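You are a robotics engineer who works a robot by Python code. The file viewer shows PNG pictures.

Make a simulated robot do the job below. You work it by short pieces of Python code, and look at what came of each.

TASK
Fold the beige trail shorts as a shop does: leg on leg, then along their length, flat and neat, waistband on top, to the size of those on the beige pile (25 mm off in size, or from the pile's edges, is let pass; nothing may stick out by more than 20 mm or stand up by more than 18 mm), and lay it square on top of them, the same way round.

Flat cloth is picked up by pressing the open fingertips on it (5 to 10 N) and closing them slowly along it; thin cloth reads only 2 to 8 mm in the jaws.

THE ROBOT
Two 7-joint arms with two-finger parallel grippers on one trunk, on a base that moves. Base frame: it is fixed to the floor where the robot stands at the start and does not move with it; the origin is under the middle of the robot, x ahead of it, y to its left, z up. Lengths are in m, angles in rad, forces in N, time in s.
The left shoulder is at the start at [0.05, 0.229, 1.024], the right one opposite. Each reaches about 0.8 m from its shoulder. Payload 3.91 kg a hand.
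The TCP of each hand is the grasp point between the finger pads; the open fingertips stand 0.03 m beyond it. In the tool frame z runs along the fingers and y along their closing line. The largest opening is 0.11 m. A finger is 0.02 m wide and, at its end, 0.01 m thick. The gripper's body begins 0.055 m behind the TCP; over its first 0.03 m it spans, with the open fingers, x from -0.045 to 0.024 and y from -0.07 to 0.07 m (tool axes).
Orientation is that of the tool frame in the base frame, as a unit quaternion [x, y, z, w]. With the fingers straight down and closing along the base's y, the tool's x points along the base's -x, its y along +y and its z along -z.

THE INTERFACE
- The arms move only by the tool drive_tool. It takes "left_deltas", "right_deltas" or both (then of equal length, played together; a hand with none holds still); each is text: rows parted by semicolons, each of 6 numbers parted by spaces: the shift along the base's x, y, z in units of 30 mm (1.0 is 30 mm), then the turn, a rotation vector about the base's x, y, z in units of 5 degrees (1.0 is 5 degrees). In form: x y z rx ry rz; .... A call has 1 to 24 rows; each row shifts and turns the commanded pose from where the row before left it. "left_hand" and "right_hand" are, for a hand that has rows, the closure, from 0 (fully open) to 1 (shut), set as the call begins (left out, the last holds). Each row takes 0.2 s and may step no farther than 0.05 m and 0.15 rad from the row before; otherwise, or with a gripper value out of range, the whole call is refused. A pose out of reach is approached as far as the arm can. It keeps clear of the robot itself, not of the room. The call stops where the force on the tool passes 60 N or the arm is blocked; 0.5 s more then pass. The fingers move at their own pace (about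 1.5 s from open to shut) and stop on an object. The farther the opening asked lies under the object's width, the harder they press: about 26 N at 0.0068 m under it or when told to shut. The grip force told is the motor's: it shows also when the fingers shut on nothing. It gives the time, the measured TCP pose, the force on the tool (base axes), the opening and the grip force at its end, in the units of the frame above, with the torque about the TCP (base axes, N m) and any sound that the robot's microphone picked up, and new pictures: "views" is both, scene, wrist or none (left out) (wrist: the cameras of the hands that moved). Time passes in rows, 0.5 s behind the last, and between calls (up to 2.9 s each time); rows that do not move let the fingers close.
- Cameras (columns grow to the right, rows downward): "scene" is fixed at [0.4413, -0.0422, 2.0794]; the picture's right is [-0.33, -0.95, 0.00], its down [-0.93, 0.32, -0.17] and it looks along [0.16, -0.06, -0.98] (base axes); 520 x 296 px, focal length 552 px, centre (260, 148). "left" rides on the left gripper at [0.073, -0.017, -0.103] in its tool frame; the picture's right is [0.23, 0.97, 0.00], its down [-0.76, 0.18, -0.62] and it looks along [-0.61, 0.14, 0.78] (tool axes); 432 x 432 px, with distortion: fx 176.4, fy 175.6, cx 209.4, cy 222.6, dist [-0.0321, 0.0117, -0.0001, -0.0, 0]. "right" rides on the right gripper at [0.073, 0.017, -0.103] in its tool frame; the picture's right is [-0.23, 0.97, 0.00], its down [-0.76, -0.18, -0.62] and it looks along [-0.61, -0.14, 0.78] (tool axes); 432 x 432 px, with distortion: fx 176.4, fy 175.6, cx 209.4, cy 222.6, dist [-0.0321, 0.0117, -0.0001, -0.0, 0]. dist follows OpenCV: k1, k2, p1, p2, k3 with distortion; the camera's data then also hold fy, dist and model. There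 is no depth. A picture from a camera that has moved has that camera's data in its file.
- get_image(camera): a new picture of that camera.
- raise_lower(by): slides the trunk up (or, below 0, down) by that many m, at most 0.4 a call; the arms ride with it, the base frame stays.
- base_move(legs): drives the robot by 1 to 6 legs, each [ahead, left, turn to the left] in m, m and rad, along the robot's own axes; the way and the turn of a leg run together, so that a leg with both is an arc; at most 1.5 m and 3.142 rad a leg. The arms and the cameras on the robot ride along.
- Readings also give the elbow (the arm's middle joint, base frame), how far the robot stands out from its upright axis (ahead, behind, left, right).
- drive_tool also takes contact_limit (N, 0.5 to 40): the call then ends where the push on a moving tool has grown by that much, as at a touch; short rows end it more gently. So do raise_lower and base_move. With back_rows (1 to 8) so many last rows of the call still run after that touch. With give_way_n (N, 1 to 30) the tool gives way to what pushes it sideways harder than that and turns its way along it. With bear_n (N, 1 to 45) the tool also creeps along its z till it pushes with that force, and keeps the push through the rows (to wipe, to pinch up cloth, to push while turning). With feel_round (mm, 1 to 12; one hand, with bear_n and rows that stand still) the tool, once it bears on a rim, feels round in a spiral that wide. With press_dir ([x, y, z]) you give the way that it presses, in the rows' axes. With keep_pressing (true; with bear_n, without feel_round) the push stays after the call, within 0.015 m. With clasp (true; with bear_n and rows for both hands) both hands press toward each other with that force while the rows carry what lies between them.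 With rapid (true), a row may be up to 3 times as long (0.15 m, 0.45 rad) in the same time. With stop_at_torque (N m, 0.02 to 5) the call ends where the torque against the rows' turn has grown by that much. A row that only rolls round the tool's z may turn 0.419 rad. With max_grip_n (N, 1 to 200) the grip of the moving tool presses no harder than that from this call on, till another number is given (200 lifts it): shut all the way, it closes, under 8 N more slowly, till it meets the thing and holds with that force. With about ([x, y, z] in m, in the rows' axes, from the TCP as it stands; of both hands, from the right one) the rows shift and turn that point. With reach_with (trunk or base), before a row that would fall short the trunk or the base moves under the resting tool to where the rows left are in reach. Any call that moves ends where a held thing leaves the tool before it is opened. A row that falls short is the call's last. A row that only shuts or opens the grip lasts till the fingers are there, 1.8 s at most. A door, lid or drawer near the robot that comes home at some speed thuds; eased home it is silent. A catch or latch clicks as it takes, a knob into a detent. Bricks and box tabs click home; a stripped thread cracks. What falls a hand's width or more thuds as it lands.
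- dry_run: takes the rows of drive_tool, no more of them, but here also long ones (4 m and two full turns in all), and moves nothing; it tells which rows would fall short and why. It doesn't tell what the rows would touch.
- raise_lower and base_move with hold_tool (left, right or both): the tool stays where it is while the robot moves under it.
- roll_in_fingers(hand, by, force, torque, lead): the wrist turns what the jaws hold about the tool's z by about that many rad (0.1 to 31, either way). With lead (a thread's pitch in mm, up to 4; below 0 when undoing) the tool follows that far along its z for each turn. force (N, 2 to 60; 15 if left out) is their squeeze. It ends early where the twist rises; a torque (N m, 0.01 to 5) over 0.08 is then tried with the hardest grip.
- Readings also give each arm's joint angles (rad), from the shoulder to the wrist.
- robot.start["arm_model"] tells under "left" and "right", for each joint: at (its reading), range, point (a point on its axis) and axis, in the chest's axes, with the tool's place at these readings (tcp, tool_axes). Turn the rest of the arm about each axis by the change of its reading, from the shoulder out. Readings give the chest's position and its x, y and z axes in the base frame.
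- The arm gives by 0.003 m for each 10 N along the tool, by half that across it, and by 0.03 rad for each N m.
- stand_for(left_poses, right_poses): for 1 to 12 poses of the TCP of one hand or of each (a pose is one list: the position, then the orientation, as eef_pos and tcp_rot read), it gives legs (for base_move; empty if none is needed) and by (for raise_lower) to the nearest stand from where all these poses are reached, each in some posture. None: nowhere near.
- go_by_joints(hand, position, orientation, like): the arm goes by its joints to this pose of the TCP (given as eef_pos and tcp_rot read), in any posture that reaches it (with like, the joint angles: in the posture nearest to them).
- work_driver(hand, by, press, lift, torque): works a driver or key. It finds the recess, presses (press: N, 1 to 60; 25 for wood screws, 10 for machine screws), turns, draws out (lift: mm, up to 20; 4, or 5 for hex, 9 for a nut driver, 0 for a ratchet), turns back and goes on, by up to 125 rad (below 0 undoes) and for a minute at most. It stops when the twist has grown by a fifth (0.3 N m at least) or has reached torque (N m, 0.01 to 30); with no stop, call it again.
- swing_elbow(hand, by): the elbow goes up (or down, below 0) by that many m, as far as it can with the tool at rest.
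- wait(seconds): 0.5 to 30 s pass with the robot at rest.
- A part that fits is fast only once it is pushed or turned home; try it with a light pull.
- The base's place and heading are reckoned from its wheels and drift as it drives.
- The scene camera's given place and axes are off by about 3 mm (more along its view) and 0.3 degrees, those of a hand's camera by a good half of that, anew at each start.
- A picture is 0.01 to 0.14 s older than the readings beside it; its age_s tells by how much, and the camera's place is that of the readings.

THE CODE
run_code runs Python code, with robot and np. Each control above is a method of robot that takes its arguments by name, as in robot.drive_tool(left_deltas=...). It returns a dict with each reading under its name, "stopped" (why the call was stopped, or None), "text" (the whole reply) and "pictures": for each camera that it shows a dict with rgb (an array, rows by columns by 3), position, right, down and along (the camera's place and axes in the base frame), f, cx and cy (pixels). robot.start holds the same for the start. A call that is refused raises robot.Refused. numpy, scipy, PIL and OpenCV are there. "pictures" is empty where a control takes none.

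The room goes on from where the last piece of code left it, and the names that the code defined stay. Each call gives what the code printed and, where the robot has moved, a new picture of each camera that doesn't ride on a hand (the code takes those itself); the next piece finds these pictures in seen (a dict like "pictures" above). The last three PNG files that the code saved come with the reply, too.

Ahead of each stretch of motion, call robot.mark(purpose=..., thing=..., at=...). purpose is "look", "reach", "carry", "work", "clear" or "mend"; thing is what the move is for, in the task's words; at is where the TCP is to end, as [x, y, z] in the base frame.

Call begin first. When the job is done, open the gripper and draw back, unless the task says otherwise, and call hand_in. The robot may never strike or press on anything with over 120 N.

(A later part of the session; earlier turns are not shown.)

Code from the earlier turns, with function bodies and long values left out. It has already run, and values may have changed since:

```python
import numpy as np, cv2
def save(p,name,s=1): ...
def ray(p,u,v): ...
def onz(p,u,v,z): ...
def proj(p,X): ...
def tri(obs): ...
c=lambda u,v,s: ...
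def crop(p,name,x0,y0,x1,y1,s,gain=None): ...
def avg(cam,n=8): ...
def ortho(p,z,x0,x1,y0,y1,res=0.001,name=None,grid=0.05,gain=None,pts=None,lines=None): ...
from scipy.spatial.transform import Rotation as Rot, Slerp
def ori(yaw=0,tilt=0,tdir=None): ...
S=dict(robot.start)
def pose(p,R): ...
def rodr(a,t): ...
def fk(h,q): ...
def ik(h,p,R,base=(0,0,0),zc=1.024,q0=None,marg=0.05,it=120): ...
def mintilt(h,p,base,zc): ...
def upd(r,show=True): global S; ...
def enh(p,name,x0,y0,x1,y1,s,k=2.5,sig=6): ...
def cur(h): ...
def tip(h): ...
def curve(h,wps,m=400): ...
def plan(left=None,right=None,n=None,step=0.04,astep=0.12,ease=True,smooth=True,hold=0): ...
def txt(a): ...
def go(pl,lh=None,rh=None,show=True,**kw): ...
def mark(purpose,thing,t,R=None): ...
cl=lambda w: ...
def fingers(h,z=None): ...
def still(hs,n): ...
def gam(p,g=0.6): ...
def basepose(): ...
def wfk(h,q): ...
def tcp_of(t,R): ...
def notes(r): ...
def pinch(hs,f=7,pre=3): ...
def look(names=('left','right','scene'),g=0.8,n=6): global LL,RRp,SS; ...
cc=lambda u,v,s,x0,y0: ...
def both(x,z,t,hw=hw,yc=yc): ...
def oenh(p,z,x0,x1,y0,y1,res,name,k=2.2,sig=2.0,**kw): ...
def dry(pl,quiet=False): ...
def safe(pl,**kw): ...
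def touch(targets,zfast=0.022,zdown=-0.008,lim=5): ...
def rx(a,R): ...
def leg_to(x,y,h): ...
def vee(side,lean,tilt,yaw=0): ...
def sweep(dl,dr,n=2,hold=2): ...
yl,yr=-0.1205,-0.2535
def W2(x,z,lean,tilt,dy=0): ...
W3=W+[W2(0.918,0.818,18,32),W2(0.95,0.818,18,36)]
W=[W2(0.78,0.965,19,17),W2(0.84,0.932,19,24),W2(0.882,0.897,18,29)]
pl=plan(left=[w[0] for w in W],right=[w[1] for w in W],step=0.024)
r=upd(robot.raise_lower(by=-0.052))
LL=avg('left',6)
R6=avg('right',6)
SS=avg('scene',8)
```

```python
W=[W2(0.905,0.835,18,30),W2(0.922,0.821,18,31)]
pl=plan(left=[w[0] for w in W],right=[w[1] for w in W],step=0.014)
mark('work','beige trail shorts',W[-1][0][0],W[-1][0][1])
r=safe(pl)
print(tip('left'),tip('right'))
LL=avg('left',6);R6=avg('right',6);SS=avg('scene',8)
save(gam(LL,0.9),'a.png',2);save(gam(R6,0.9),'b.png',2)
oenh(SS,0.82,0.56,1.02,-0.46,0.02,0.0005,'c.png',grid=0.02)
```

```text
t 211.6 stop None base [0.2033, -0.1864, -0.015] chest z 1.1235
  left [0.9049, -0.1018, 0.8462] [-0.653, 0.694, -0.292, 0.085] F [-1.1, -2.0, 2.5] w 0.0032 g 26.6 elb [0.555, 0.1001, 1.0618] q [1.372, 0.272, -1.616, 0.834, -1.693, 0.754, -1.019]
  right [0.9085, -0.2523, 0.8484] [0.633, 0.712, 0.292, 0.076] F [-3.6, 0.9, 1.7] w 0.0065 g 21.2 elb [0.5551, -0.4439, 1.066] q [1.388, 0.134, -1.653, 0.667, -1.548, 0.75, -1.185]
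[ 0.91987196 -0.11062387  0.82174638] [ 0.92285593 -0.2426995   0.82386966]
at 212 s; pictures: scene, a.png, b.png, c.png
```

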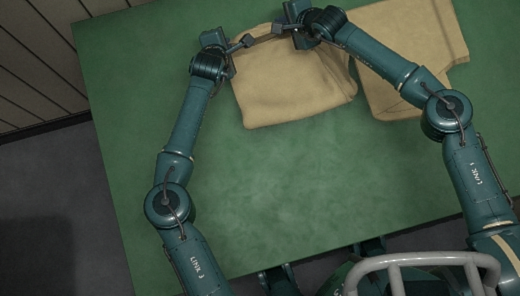

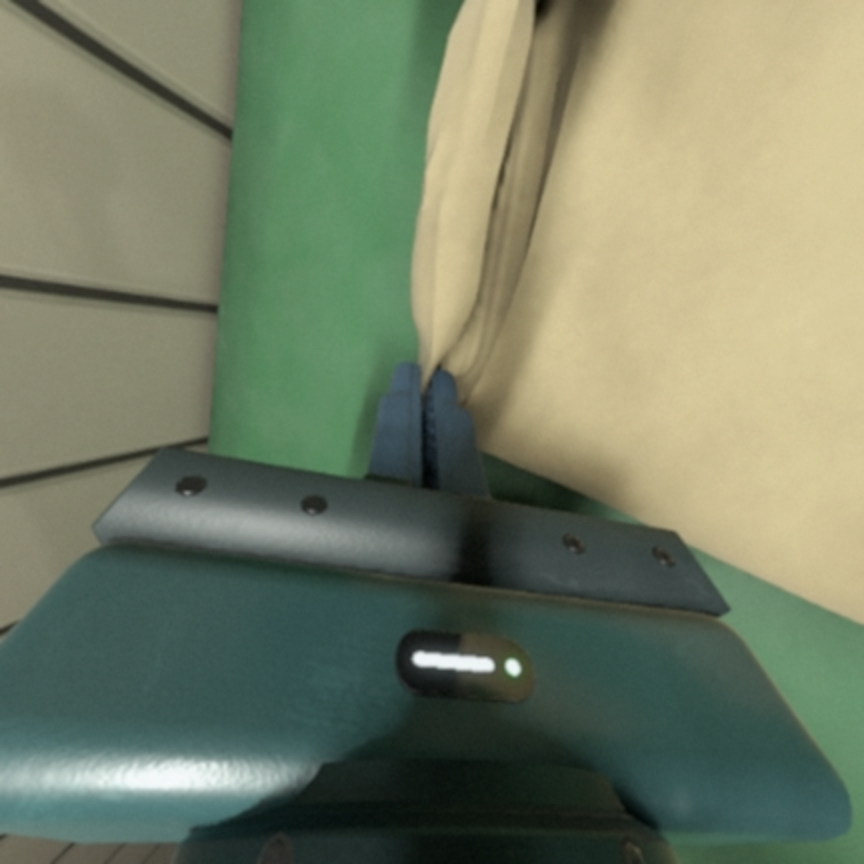

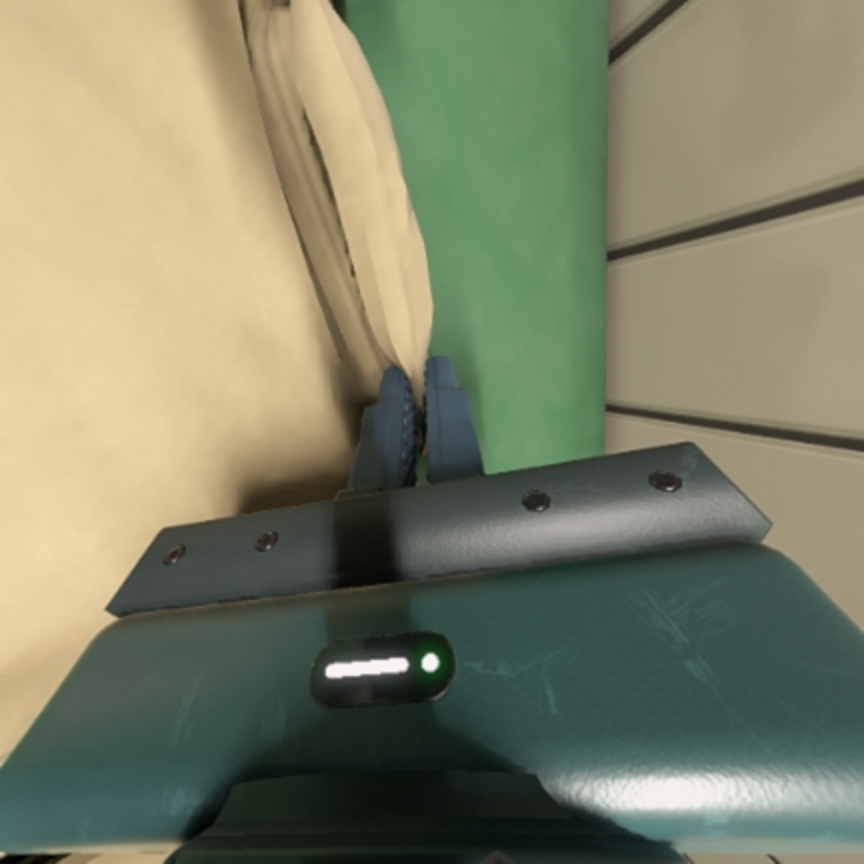

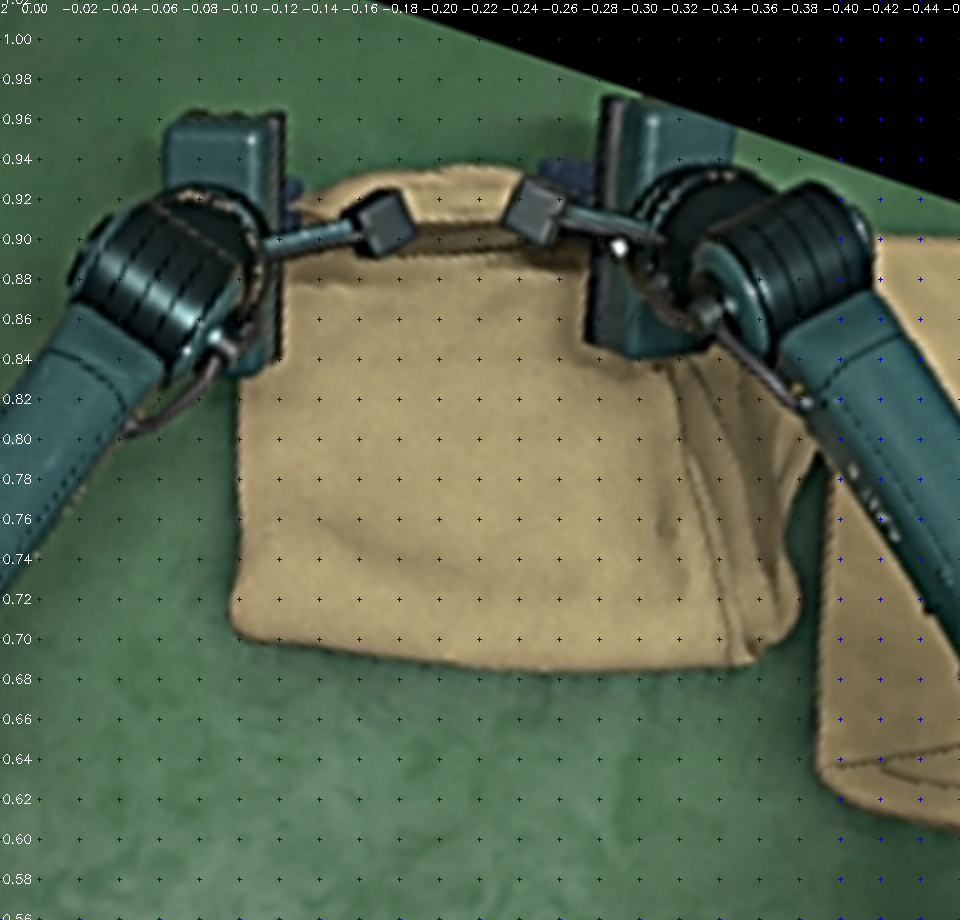

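```python
r=upd(robot.raise_lower(by=-0.08,hold_tool='both'));notes(r)
print(tip('left'),tip('right'))
def W3(xl,xr,z,lean,tilt,dl=0,dr=0): 
    return ([xl,-0.1105+dl,z],vee('left',lean,tilt,1.5)),([xr,-0.243+dr,z+0.001],vee('right',lean,tilt,1.5))
W=[W3(0.932,0.936,0.826,18,32),W3(0.934,0.938,0.828,18,33),W3(0.972,0.974,0.827,18,37,0.003,-0.005),W3(0.965,0.965,0.87,18,39,0.003,-0.005)]
dry(plan(left=[w[0] for w in W],right=[w[1] for w in W],step=0.014))
```

```text
t 213.4 stop None base [0.2033, -0.1865, -0.015] chest z 1.0427
  left [0.9057, -0.1017, 0.8462] [-0.653, 0.693, -0.292, 0.084] F [-0.9, -3.3, 1.8] w 0.0032 g 25.4 elb [0.5581, 0.1138, 1.0231] q [1.508, 0.319, -1.599, 0.934, -1.66, 0.883, -0.974]
  right [0.9087, -0.2533, 0.8484] [0.634, 0.712, 0.291, 0.078] F [-3.3, 2.0, 0.8] w 0.0065 g 21.3 elb [0.558, -0.4621, 1.0291] q [1.532, 0.192, -1.649, 0.791, -1.536, 0.871, -1.105]
[ 0.92064856 -0.11055929  0.82174487] [ 0.92310663 -0.24383243  0.82384772]
rows 9 every row is in reach
at 213 s; pictures: scene
```

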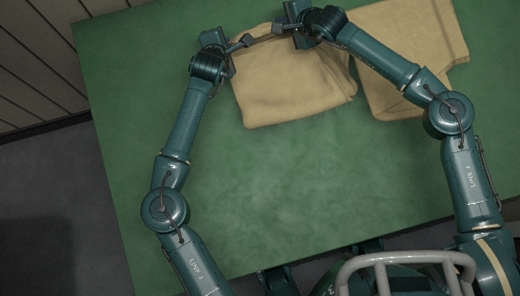

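```python
W=[W3(0.933,0.938,0.826,18,32)]
mark('work','beige trail shorts',W[0][0][0],W[0][0][1])
r=safe(plan(left=[w[0] for w in W],right=[w[1] for w in W],n=2),show=False)
W=[W3(0.934,0.939,0.828,18,33),W3(0.973,0.976,0.827,18,37,0.003,-0.005),W3(0.965,0.965,0.872,18,39,0.005,-0.008)]
pl=plan(left=[w[0] for w in W],right=[w[1] for w in W],step=0.012)
pl={h:np.vstack([np.zeros((1,6)),a]) for h,a in pl.items()}
mark('clear','beige trail shorts',W[-1][0][0],W[-1][0][1])
r=safe(pl,lh=cl(0.02),rh=cl(0.022))
LL=avg('left',4);R6=avg('right',4)
save(gam(LL,0.9),'a.png',2);save(gam(R6,0.9),'b.png',2)
SS=avg('scene',8)
oenh(SS,0.82,0.56,1.02,-0.46,0.02,0.0005,'c.png',grid=0.02)
```

```text
t 221.7 stop None base [0.2033, -0.1865, -0.015] chest z 1.0427
  left [0.9474, -0.0964, 0.8935] [-0.63, 0.687, -0.337, 0.134] F [-0.8, -1.3, -0.9] w 0.0202 g 0.0 elb [0.563, 0.0941, 1.0371] q [1.552, 0.251, -1.56, 0.766, -1.662, 0.82, -1.098]
  right [0.9477, -0.2606, 0.8946] [0.612, 0.703, 0.341, 0.125] F [-2.6, -0.3, -0.9] w 0.0216 g 0.1 elb [0.56, -0.4438, 1.0409] q [1.567, 0.134, -1.604, 0.628, -1.524, 0.806, -1.237]
at 222 s; pictures: scene, a.png, b.png, c.png
```

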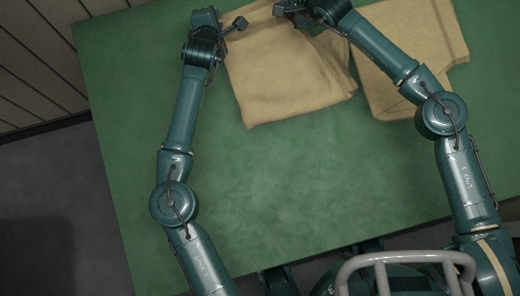

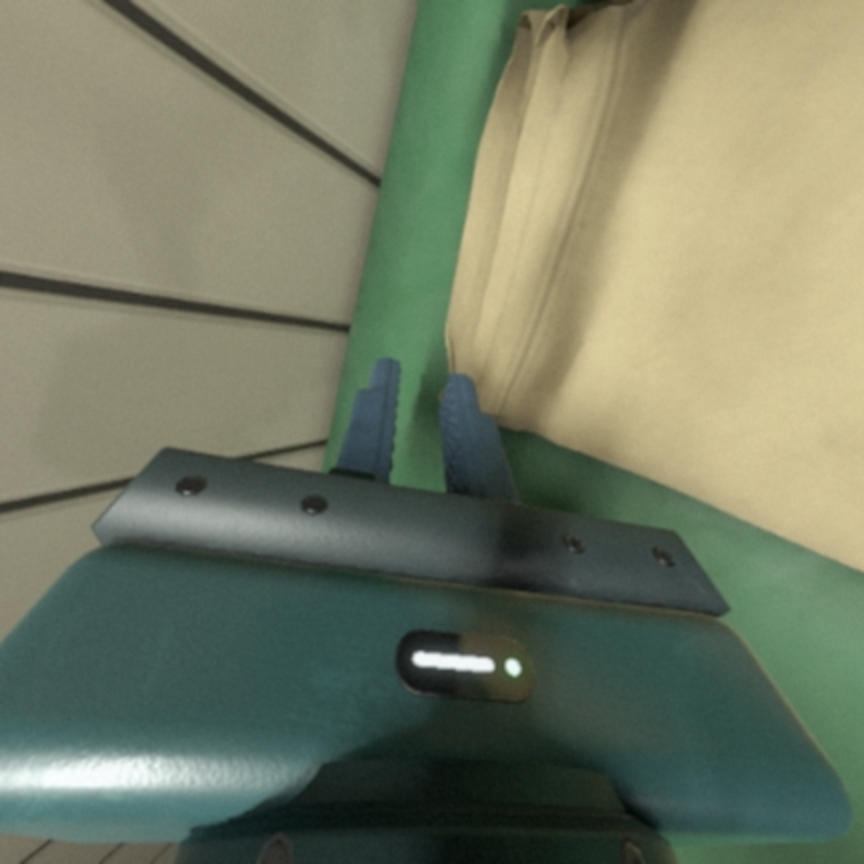

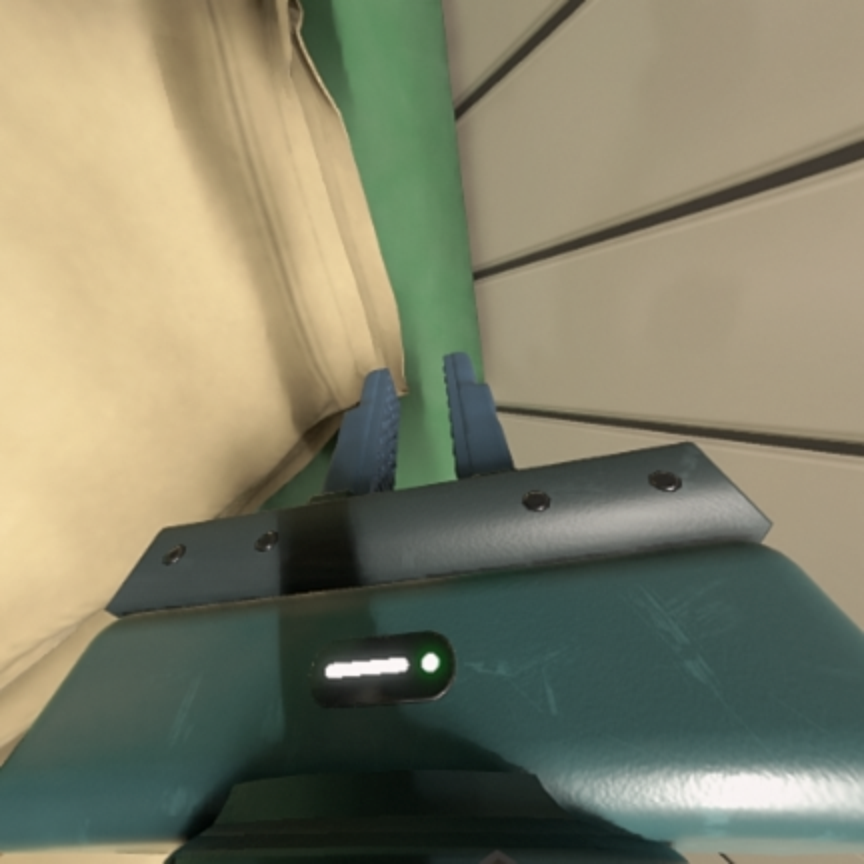

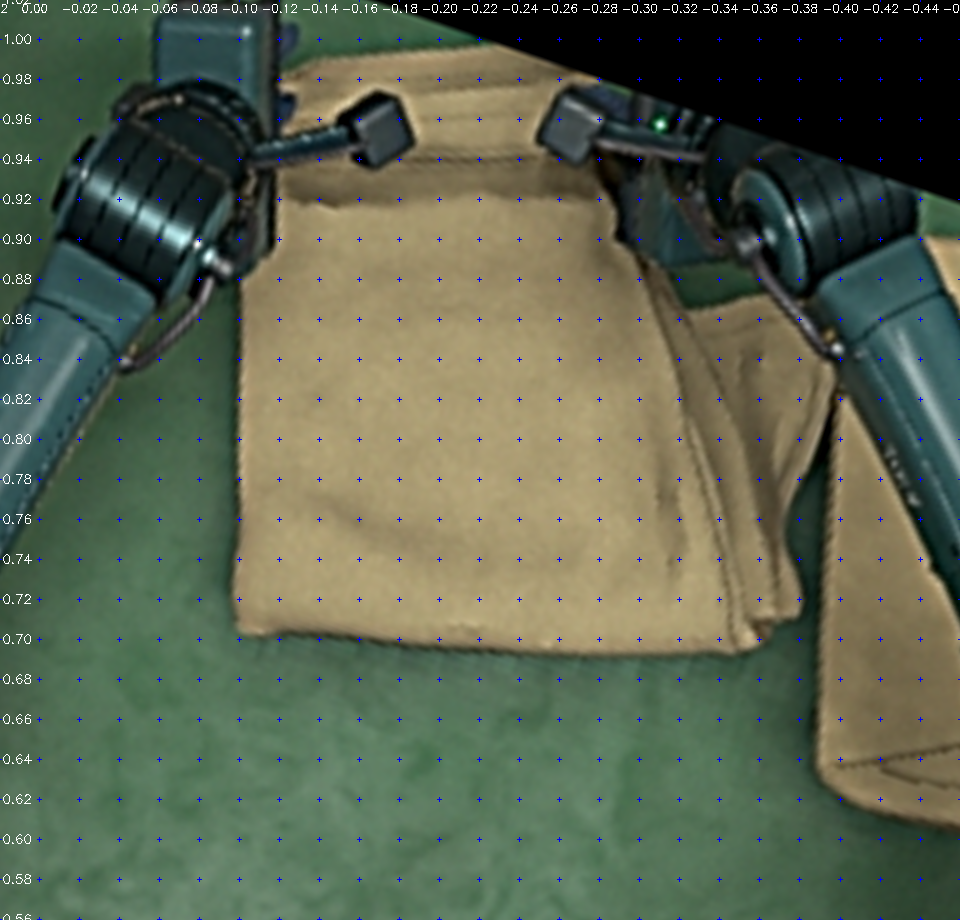

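```python
def sidegrip(side,tilt,lean=8,yaw=5):
    s=1 if side=='left' else -1
    return rx(-s*lean,ori(-s*yaw,tilt))
RL=sidegrip('left',34);RR=sidegrip('right',34)
print(RL.apply([0,0,1]),RL.apply([0,1,0]))
def mid(Ra,Rb,t=0.5): return Slerp([0,1],Rot.concatenate([Ra,Rb]))([t])[0]
WL=[([0.95,-0.088,0.885],mid(cur('left')[1],RL)),([0.956,-0.106,0.862],RL)]
WR=[([0.95,-0.278,0.885],mid(cur('right')[1],RR)),([0.956,-0.266,0.862],RR)]
pl=plan(left=WL,right=WR,step=0.03,astep=0.14)
dry(pl)
dry(plan(left=WL+[([0.962,-0.112,0.81],RL)],right=WR+[([0.962,-0.258,0.81],RR)],step=0.03,astep=0.14))
oenh(gam(LL,0.9),0.812,0.88,1.04,-0.30,-0.06,0.0003,'a.png',grid=0.02)
oenh(gam(R6,0.9),0.812,0.88,1.04,-0.32,-0.08,0.0003,'b.png',grid=0.02)
```

```text
[ 0.55706501 -0.1636423  -0.81418657] [ 0.08715574  0.9864998  -0.13864351]
rows 13 every row is in reach
rows 14 every row is in reach
at 222 s; pictures: scene, a.png, b.png
```

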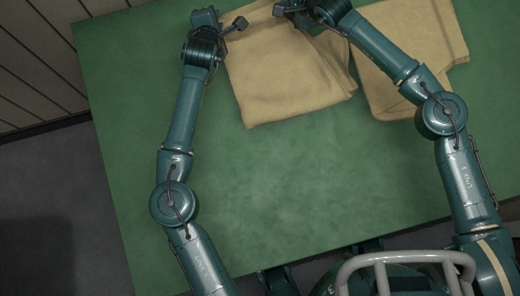

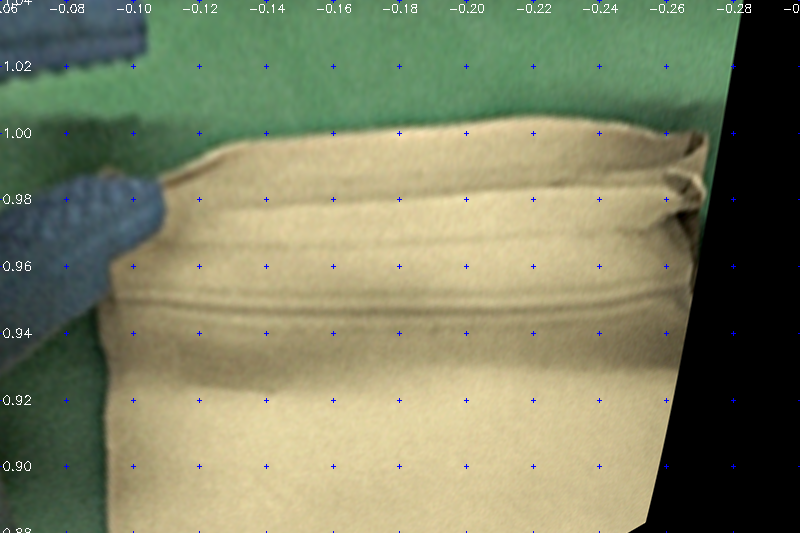

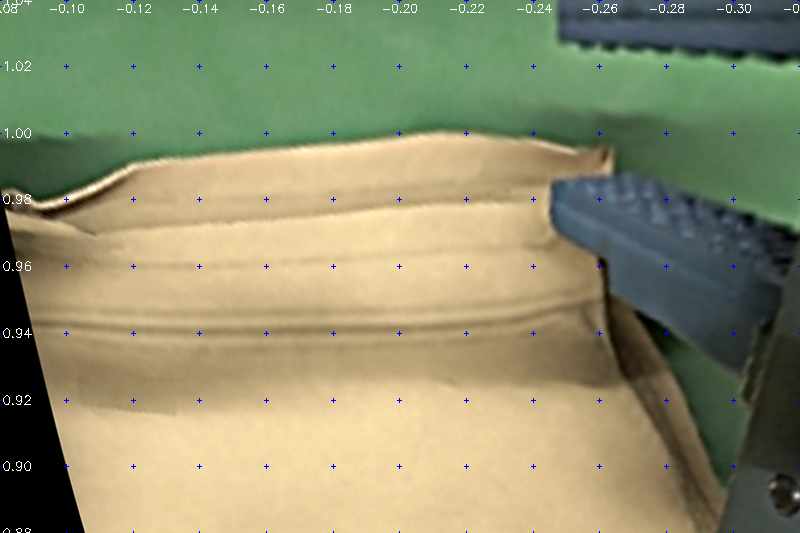

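```python
RL=sidegrip('left',38);RR=sidegrip('right',38)
WL=[([0.955,-0.085,0.885],mid(cur('left')[1],RL)),([0.964,-0.102,0.848],RL)]
WR=[([0.955,-0.272,0.885],mid(cur('right')[1],RR)),([0.964,-0.254,0.848],RR)]
dry(plan(left=WL+[([0.966,-0.104,0.81],RL)],right=WR+[([0.966,-0.251,0.81],RR)],step=0.03,astep=0.14))
mark('mend','beige trail shorts',WL[-1][0],RL)
r=safe(plan(left=WL,right=WR,step=0.03,astep=0.14),lh=cl(0.034),rh=cl(0.034))
LL=avg('left',6);R6=avg('right',6)
oenh(gam(LL,0.8),0.812,0.88,1.04,-0.20,-0.04,0.0002,'a.png',grid=0.02,lines=fingers('left'))
oenh(gam(R6,0.8),0.812,0.88,1.04,-0.32,-0.16,0.0002,'b.png',grid=0.02,lines=fingers('right'))
save(gam(R6,0.8),'c.png',2)
```

```text
rows 14 every row is in reach
t 224.8 stop None base [0.2033, -0.1865, -0.015] chest z 1.0427
  left [0.9461, -0.097, 0.8712] [0.02, 0.941, -0.082, 0.328] F [-1.2, -1.3, -0.5] w 0.0342 g 0.1 elb [0.5649, 0.076, 1.0403] q [1.569, 0.194, -1.686, 0.742, -1.735, 0.84, -2.522]
  right [0.9458, -0.2587, 0.8712] [-0.019, 0.941, 0.08, 0.329] F [-2.5, -0.1, -0.5] w 0.0335 g 0.1 elb [0.5611, -0.424, 1.0419] q [1.578, 0.07, -1.733, 0.623, -1.674, 0.826, -2.546]
at 225 s; pictures: scene, a.png, b.png, c.png
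```

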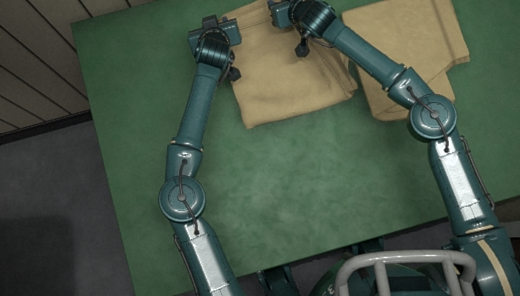

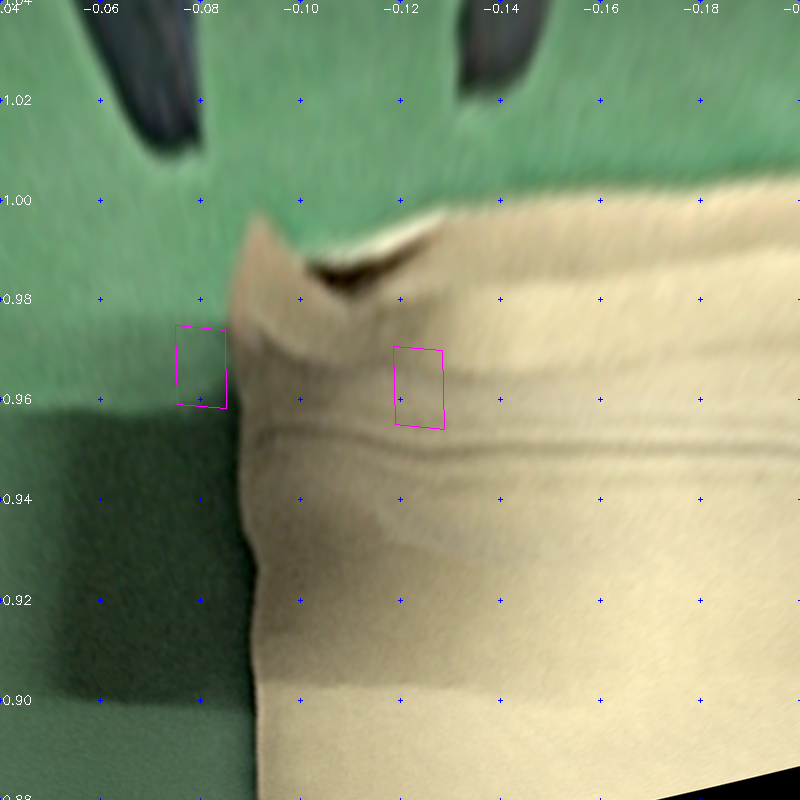

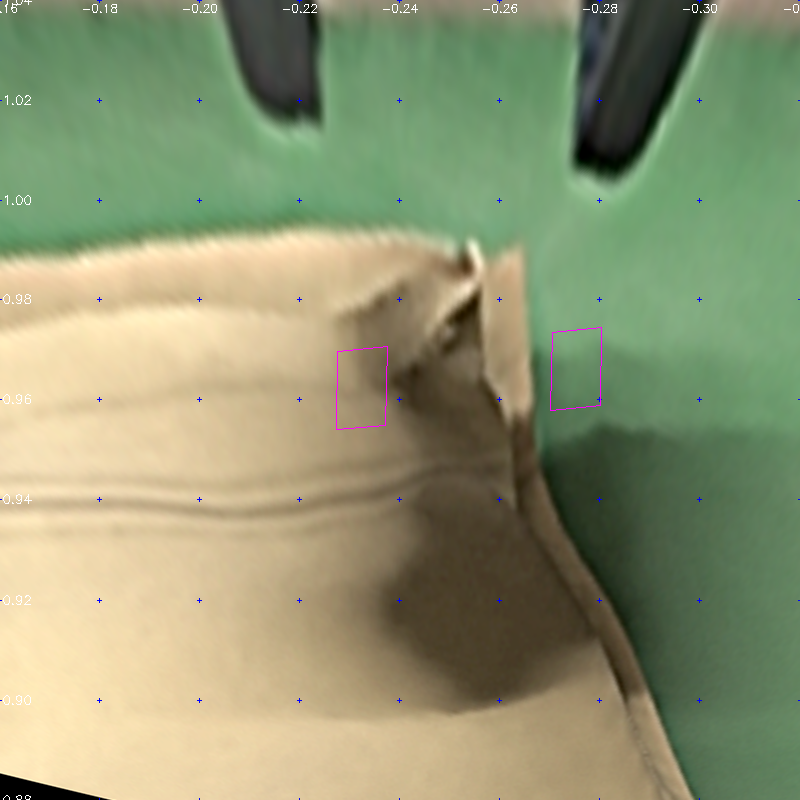

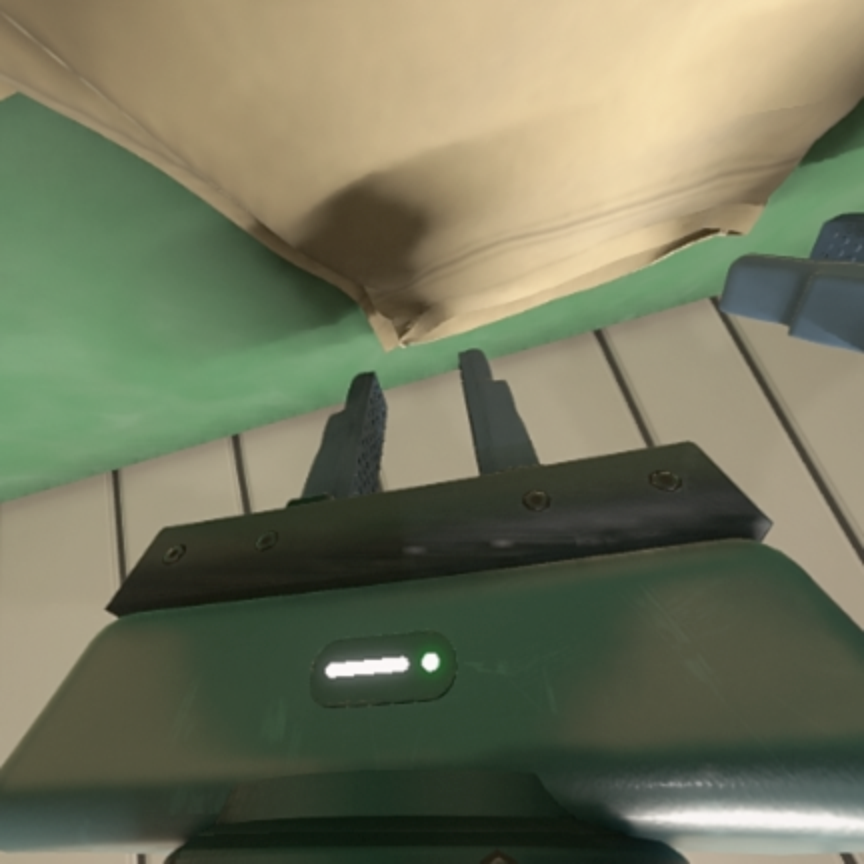

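```python
mark('mend','beige trail shorts',[0.97,-0.102,0.812],RL)
pl=plan(left=[([0.968,-0.1005,0.83],RL),([0.968,-0.1005,0.818],RL)],right=[([0.967,-0.2525,0.83],RR),([0.967,-0.2525,0.818],RR)],step=0.012)
r=safe(pl,show=False);print(S['left_contact_force'],S['right_contact_force'])
r=go(still(['left','right'],4),bear_n=7,show=False);notes(r);print(tip('left'),tip('right'),S['left_contact_force'],S['right_contact_force'])
r=go(sweep([0,-0.002,0],[0,0.005,0]),lh=1.0,rh=1.0,bear_n=7);notes(r)
print(tip('left'),tip('right'))
LL=avg('left',4);R6=avg('right',4)
enh(gam(LL,0.6),'a.png',110,70,320,240,4,k=2,sig=8)
enh(gam(R6,0.6),'b.png',110,70,320,240,4,k=2,sig=8)
```

```text
[-1.2, -1.1, -0.6] [-2.5, -0.2, -0.5]
[ 0.97322824 -0.1017834   0.81205771] [ 0.96918614 -0.25224961  0.81427563] [-3.9, 0.0, 2.8] [-2.8, -0.5, -0.1]
t 228.8 stop None base [0.2033, -0.1864, -0.015] chest z 1.0427
  left [0.9573, -0.1006, 0.8344] [0.017, 0.941, -0.083, 0.329] F [-1.7, -1.6, 3.6] w 0.0047 g 25.9 elb [0.5659, 0.0479, 1.0161] q [1.491, 0.103, -1.669, 0.557, -1.707, 0.775, -2.625]
  right [0.9533, -0.2494, 0.8361] [-0.019, 0.941, 0.082, 0.329] F [-3.3, 1.4, 2.4] w 0.0054 g 4.8 elb [0.5589, -0.39, 1.0162] q [1.494, -0.04, -1.703, 0.412, -1.639, 0.773, -2.669]
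[ 0.97577405 -0.10561724  0.81130159] [ 0.97176696 -0.24439926  0.81299234]
at 229 s; pictures: scene, a.png, b.png
```

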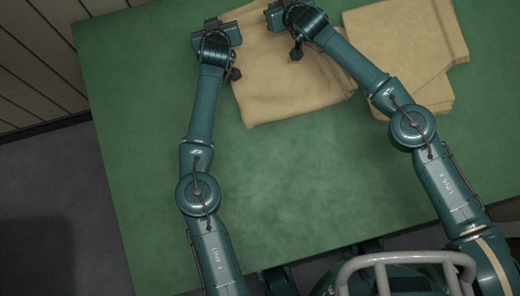

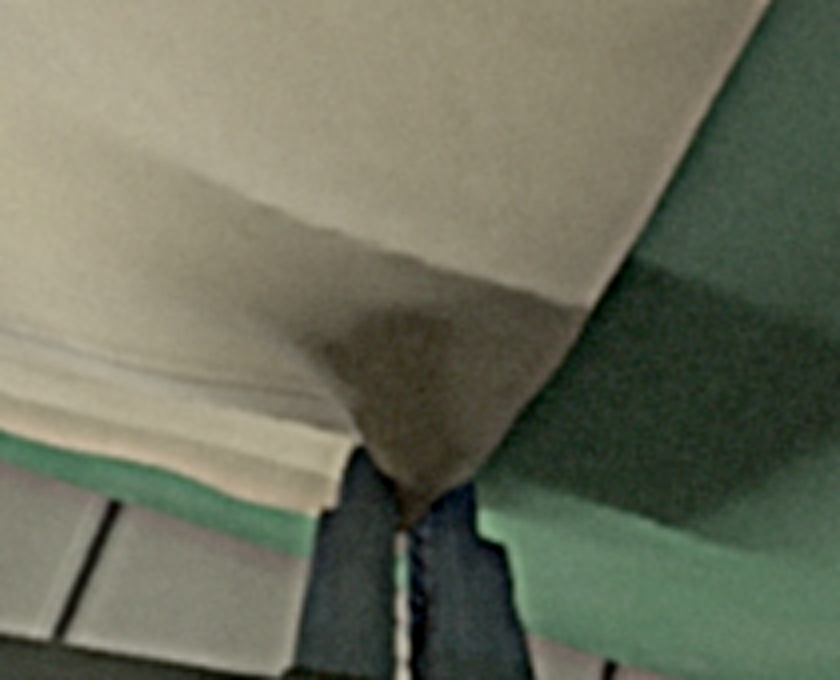

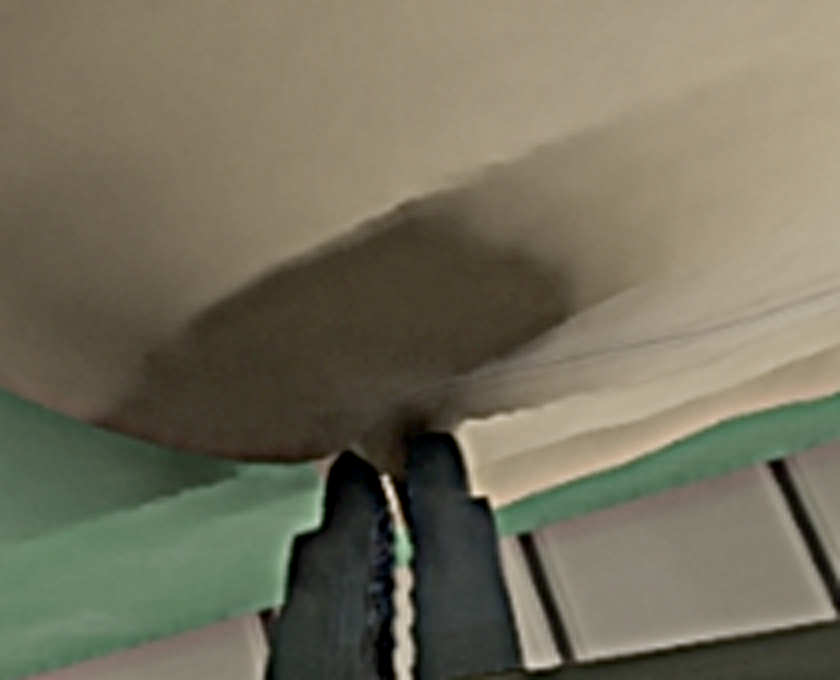

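```python
def W4(x,z,tilt,sp=0.0):
    o=(x-0.97)*0.03
    return ([x+0.002,-0.1056+o+sp,z],sidegrip('left',tilt)),([x-0.002,-0.2444+o-sp,z],sidegrip('right',tilt))
W=[W4(0.966,0.845,40),W4(0.94,0.905,44),W4(0.875,0.99,50),W4(0.795,1.035,54),W4(0.735,1.025,54)]
pl=plan(left=[w[0] for w in W],right=[w[1] for w in W],step=0.03)
mark('mend','beige trail shorts',W[-1][0][0],W[-1][0][1])
r=safe(pl,lh=1.0,rh=1.0)
LL=avg('left',4);R6=avg('right',4);SS=avg('scene',8)
save(gam(LL,0.8),'a.png',2);save(gam(R6,0.8),'b.png',2)
oenh(SS,0.82,0.56,1.02,-0.46,0.02,0.0005,'c.png',grid=0.02)
```

```text
t 231.8 stop None base [0.2033, -0.1865, -0.015] chest z 1.0442
  left [0.7137, -0.1073, 1.0388] [0.007, 0.888, -0.08, 0.452] F [-1.6, -3.2, -1.1] w 0.0043 g 26.3 elb [0.492, 0.214, 1.1481] q [1.997, 0.67, -1.679, 2.08, -2.131, 1.272, -1.595]
  right [0.7091, -0.2585, 1.0406] [-0.008, 0.888, 0.084, 0.453] F [-3.3, 2.1, -0.7] w 0.005 g 3.5 elb [0.483, -0.579, 1.172] q [2.084, 0.595, -1.766, 2.058, -2.101, 1.206, -1.534]
at 233 s; pictures: scene, a.png, b.png, c.png
```

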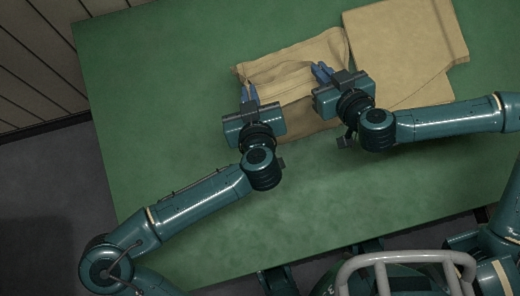

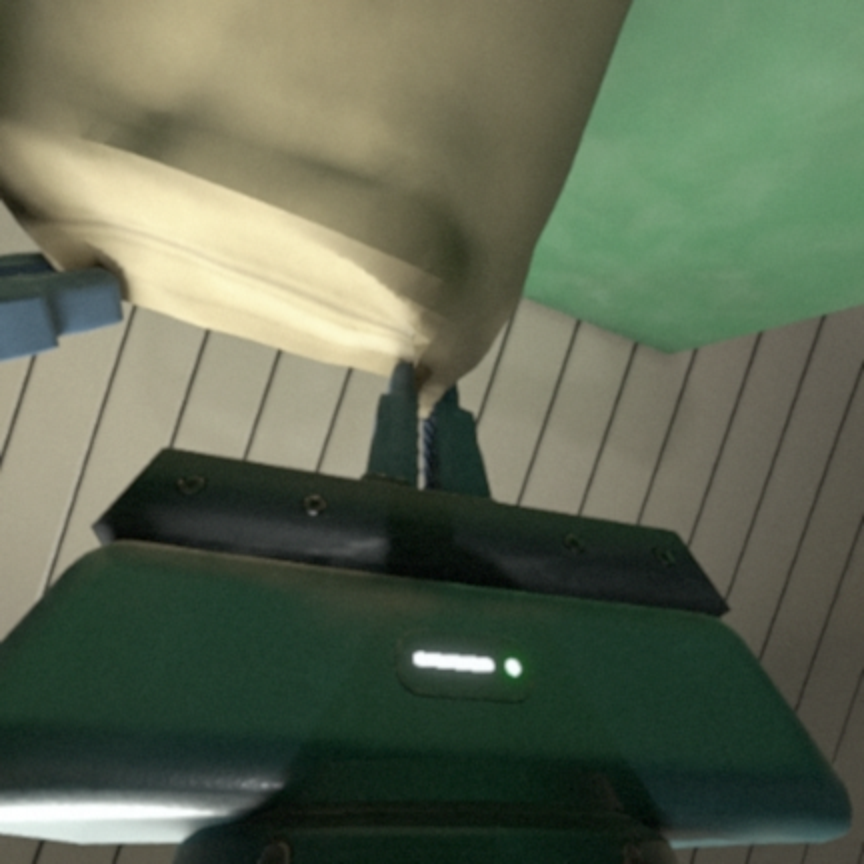

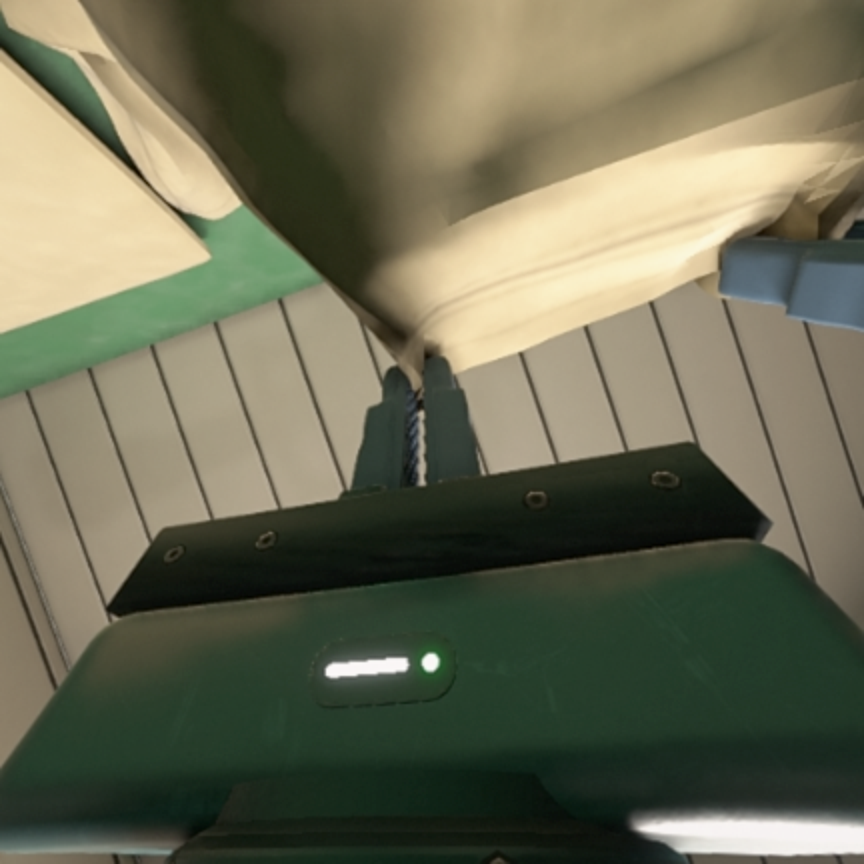

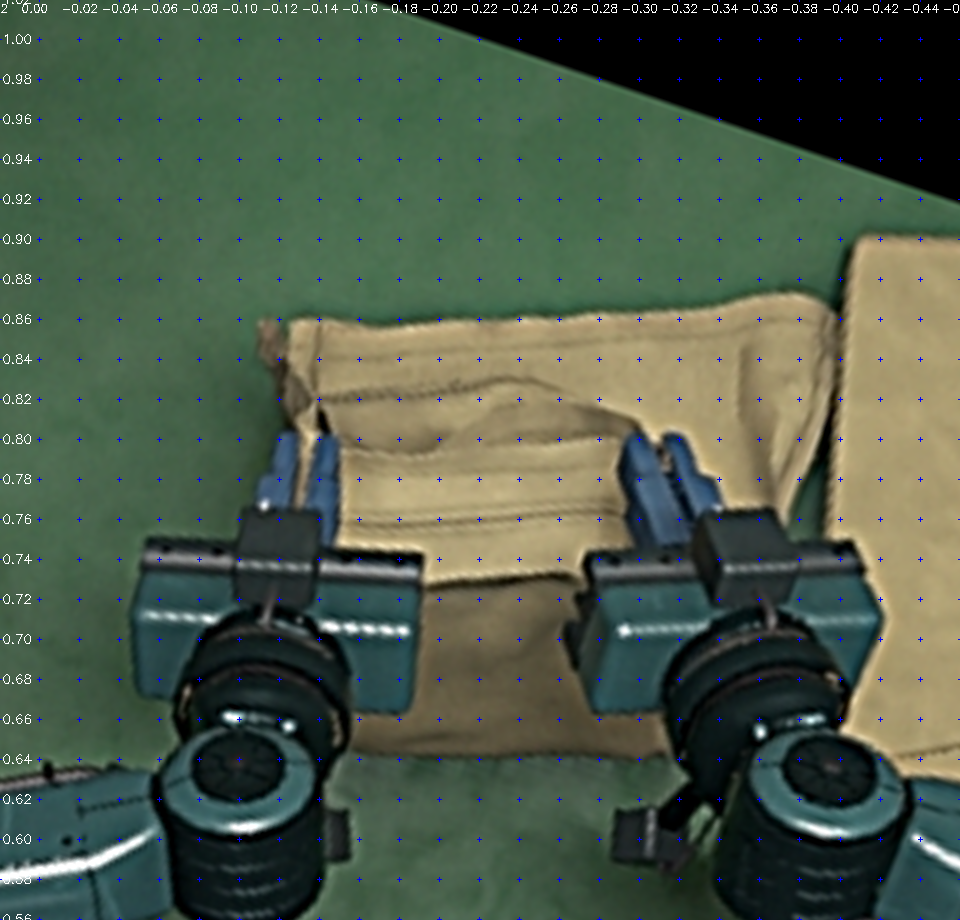

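```python
import inspect
print(tip('left'),tip('right'))
print({k:S[k] for k in S if k not in('text','pictures')})
P=avg('scene',4)
oenh(P,0.812,0.5,1.08,-0.75,0.1,0.001,'a.png')
L=avg('left',2);Rr=avg('right',2)
from PIL import Image
Image.fromarray(np.hstack([L['rgb'],Rr['rgb']]).astype(np.uint8)).resize((1728,864)).save('b.png')
```

```text
[ 0.73776588 -0.11175537  1.02145113] [ 0.7331745  -0.25381113  1.02332479]
{'stopped': None, 'time_s': 231.8, 'left_eef_pos': [0.7137, -0.1073, 1.0388], 'left_tcp_rot': [0.007, 0.888, -0.08, 0.452], 'left_contact_force': [-1.6, -3.2, -1.1], 'left_torque': [0.06, -0.19, 0.15], 'left_grip_width': 0.0043, 'left_gripper_force': 26.3, 'left_joint angles': [1.997, 0.67, -1.679, 2.08, -2.131, 1.272, -1.595], 'left_elbow': [0.492, 0.214, 1.1481], 'right_eef_pos': [0.7091, -0.2585, 1.0406], 'right_tcp_rot': [-0.008, 0.888, 0.084, 0.453], 'right_contact_force': [-3.3, 2.1, -0.7], 'right_torque': [0.04, -0.26, 0.0], 'right_grip_width': 0.005, 'right_gripper_force': 3.5, 'right_joint angles': [2.084, 0.595, -1.766, 2.058, -2.101, 1.206, -1.534], 'right_elbow': [0.483, -0.579, 1.172], 'trunk travel left (down, up)': [-0.264, 0.239], 'robot x, y, heading': [0.2033, -0.1865, -0.015], 'stands out': [0.54, 0.3, 0.46, 0.45], 'chest position': [0.2037, -0.1884, 1.0442], 'chest axes': [[0.9999, -0.0135, -0.0001], [0.0135, 0.9999, 0.0001], [0.0001, -0.0001, 1.0]], 'arm_model': {'left': {'at': [2.57436, 0.19216, -2.24816, 1.03132, -0.56339, 1.80921, -2.52497], 'range': [[-1.15192, 2.96706], [-0.40143, 2.56563], [-2.56563, 2.56563], [0.03491, 2.51327], [-2.86234, 2.86234], [-2.00713, 2.00713], [-3.00197, 3.00197]], 'point': [[0.05, 0.1646, 0.0], [0.05, 0.229, 0.0], [0.0991, 0.2468, 0.077], [0.2257, 0.2729, 0.2524], [0.3046, 0.2305, 0.2922], [0.4664, 0.1166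, 0.342], [0.4667, 0.1163, 0.287]], 'axis': [[0.0, -1.0, 0.0], [-0.8434, 0.0, 0.5373], [-0.5274, -0.191, -0.8278], [0.5929, 0.6152, -0.5197], [-0.793, 0.5581, -0.2441], [0.576, 0.8175, -0.0021], [-0.0055, 0.0064, 1.0]], 'slides': [False, False, False, False, False, False, False], 'tcp': [0.4674, 0.1154, 0.152], 'tool_axes': [[-1.0, -0.003, -0.0054], [-0.0029, 1.0, -0.0064], [0.0055, -0.0064, -1.0]]}, 'right': {'at': [-0.16127, 2.31884, 0.66619, 1.99194, -0.72955, 1.59209, -2.39529], 'range': [[-1.15192, 2.96706], [-0.40143, 2.56563], [-2.56563, 2.56563], [0.03491, 2.51327], [-2.86234, 2.86234], [-2.00713, 2.00713], [-3.00197, 3.00197]], 'point': [[0.05, -0.1646, 0.0], [0.05, -0.229, 0.0], [0.0602, -0.2972, 0.0624], [0.1008, -0.4478, 0.2145], [0.1799, -0.3922, 0.2312], [0.3288, -0.2528, 0.2349], [0.3286, -0.2528, 0.1799]], 'axis': [[0.0, -1.0, 0.0], [-0.987, 0.0, 0.1607], [0.1093, -0.7331, 0.6713], [-0.5174, 0.5347, 0.6681], [0.7299, 0.6833, 0.0184], [-0.6835, 0.73, 0.0023], [-0.0037, -0.0003, -1.0]], 'slides': [False, False, False, False, False, False, False], 'tcp': [0.3281, -0.2528, 0.0449], 'tool_axes': [[-1.0, -0.0062, 0.0037], [-0.0062, 1.0, -0.0003], [-0.0037, -0.0003, -1.0]]}}, "left joints allow a turn about the tool's z of": [1.92, -5.411], "right joints allow a turn about the tool's z of": [5.411, -1.92], 'stopped in row 7 (left hand)': "the force on the tool changed by as much as was asked; the commanded pose now lies on the row's line, as far along as the tool got", 'left_mean force': [-1.61, -1.57, 3.22], 'right_mean force': [-2.9, 0.53, 1.62], 'right hand out of reach, approached as far as the arm can': 'row 2 (row 2: joint 4 at its end (1 is at the shoulder); short by 0.013 m and 0.017 rad)', 'stopped in row 3 (right hand)': "the force on the tool changed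 by as much as was asked; the commanded pose now lies on the row's line, as far along as the tool got", 'stopped in row 15 (left hand)': 'the held thing left the tool; the commanded pose is now the measured one'}
at 233 s; pictures: a.png, b.png
```

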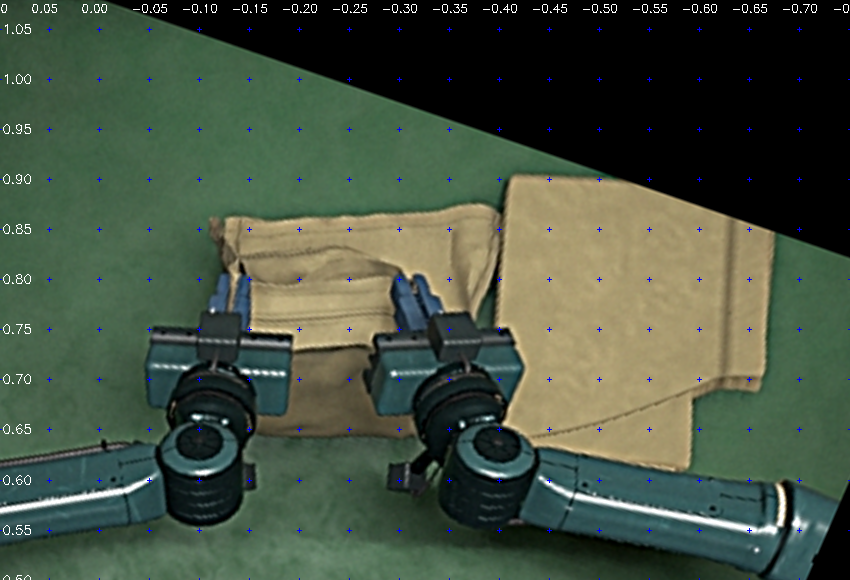

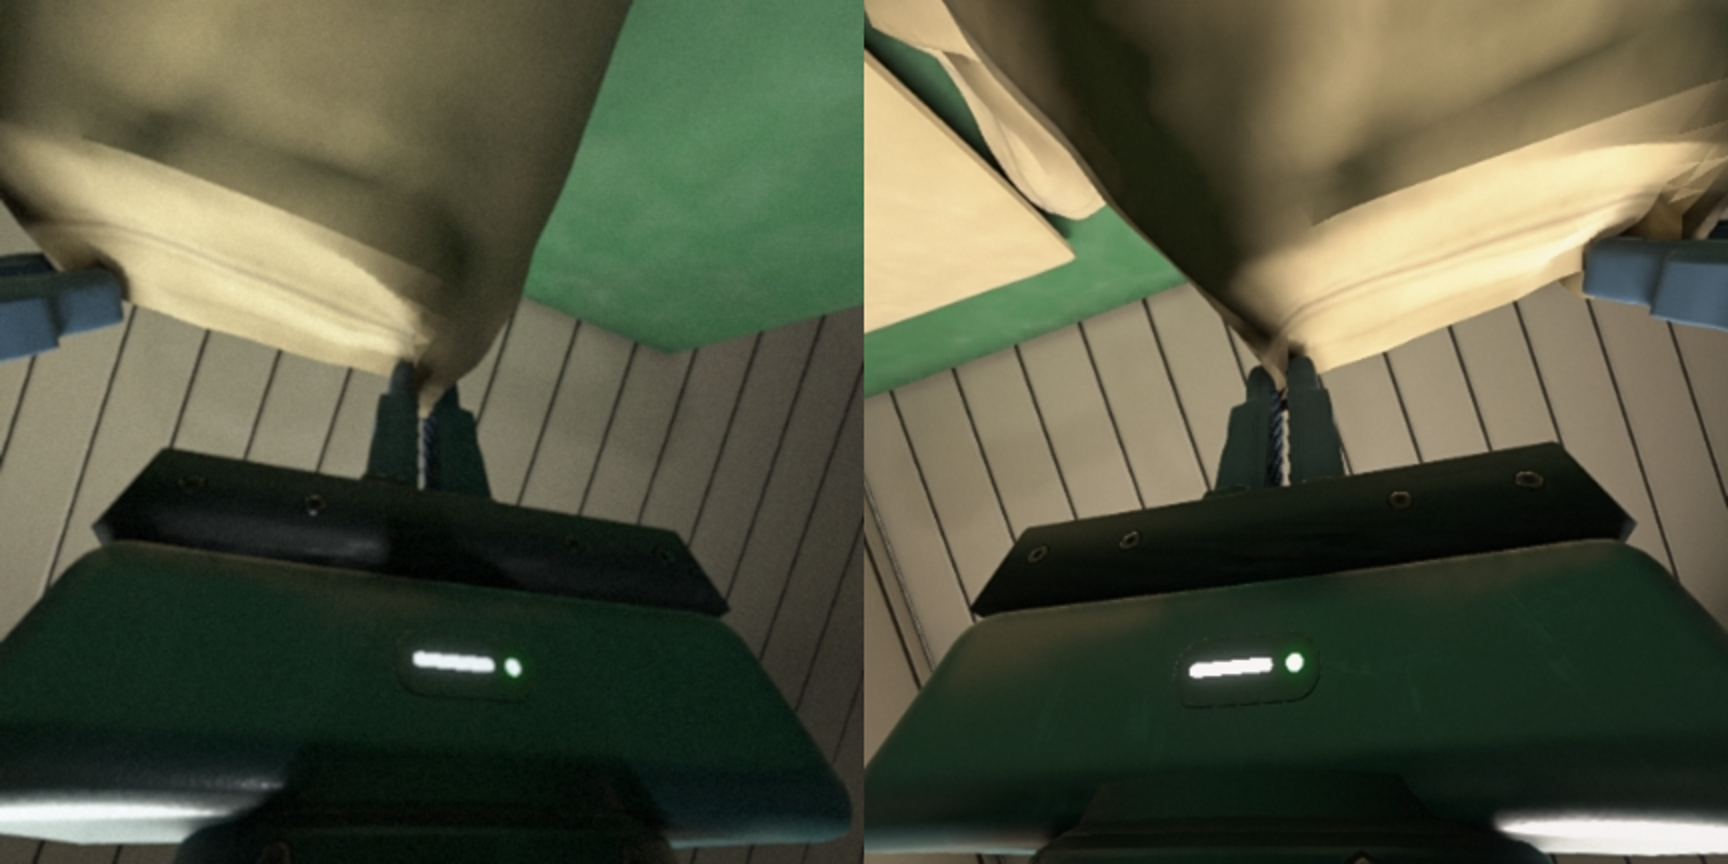

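```python
wps=[W4(0.78,0.97,50),W4(0.85,0.905,44),W4(0.895,0.85,38),W4(0.912,0.828,36)]
pl=plan(left=[w[0] for w in wps],right=[w[1] for w in wps],step=0.022)
print(len(pl['left']))
mark('work','beige trail shorts',*wps[-1][0])
r=safe(pl)
P=avg('scene',4)
oenh(P,0.812,0.55,1.05,-0.7,0.0,0.0008,'a.png',lines=fingers('left')+fingers('right'))
L=avg('left',2);Rr=avg('right',2)
Image.fromarray(np.hstack([L['rgb'],Rr['rgb']]).astype(np.uint8)).resize((1728,864)).save('b.png')
```

```text
14
t 235.9 stop None base [0.2033, -0.1865, -0.015] chest z 1.044
  left [0.8955, -0.1033, 0.8514] [0.019, 0.946, -0.079, 0.314] F [-1.4, -1.3, -0.8] w 0.0043 g 26.0 elb [0.557, 0.1201, 1.0491] q [1.6, 0.335, -1.78, 1.107, -1.862, 0.852, -2.225]
  right [0.8922, -0.2503, 0.8513] [-0.017, 0.947, 0.077, 0.312] F [-2.9, -0.1, -0.4] w 0.005 g 3.2 elb [0.5561, -0.473, 1.058] q [1.634, 0.225, -1.854, 1.042, -1.799, 0.827, -2.201]
at 236 s; pictures: scene, a.png, b.png
```

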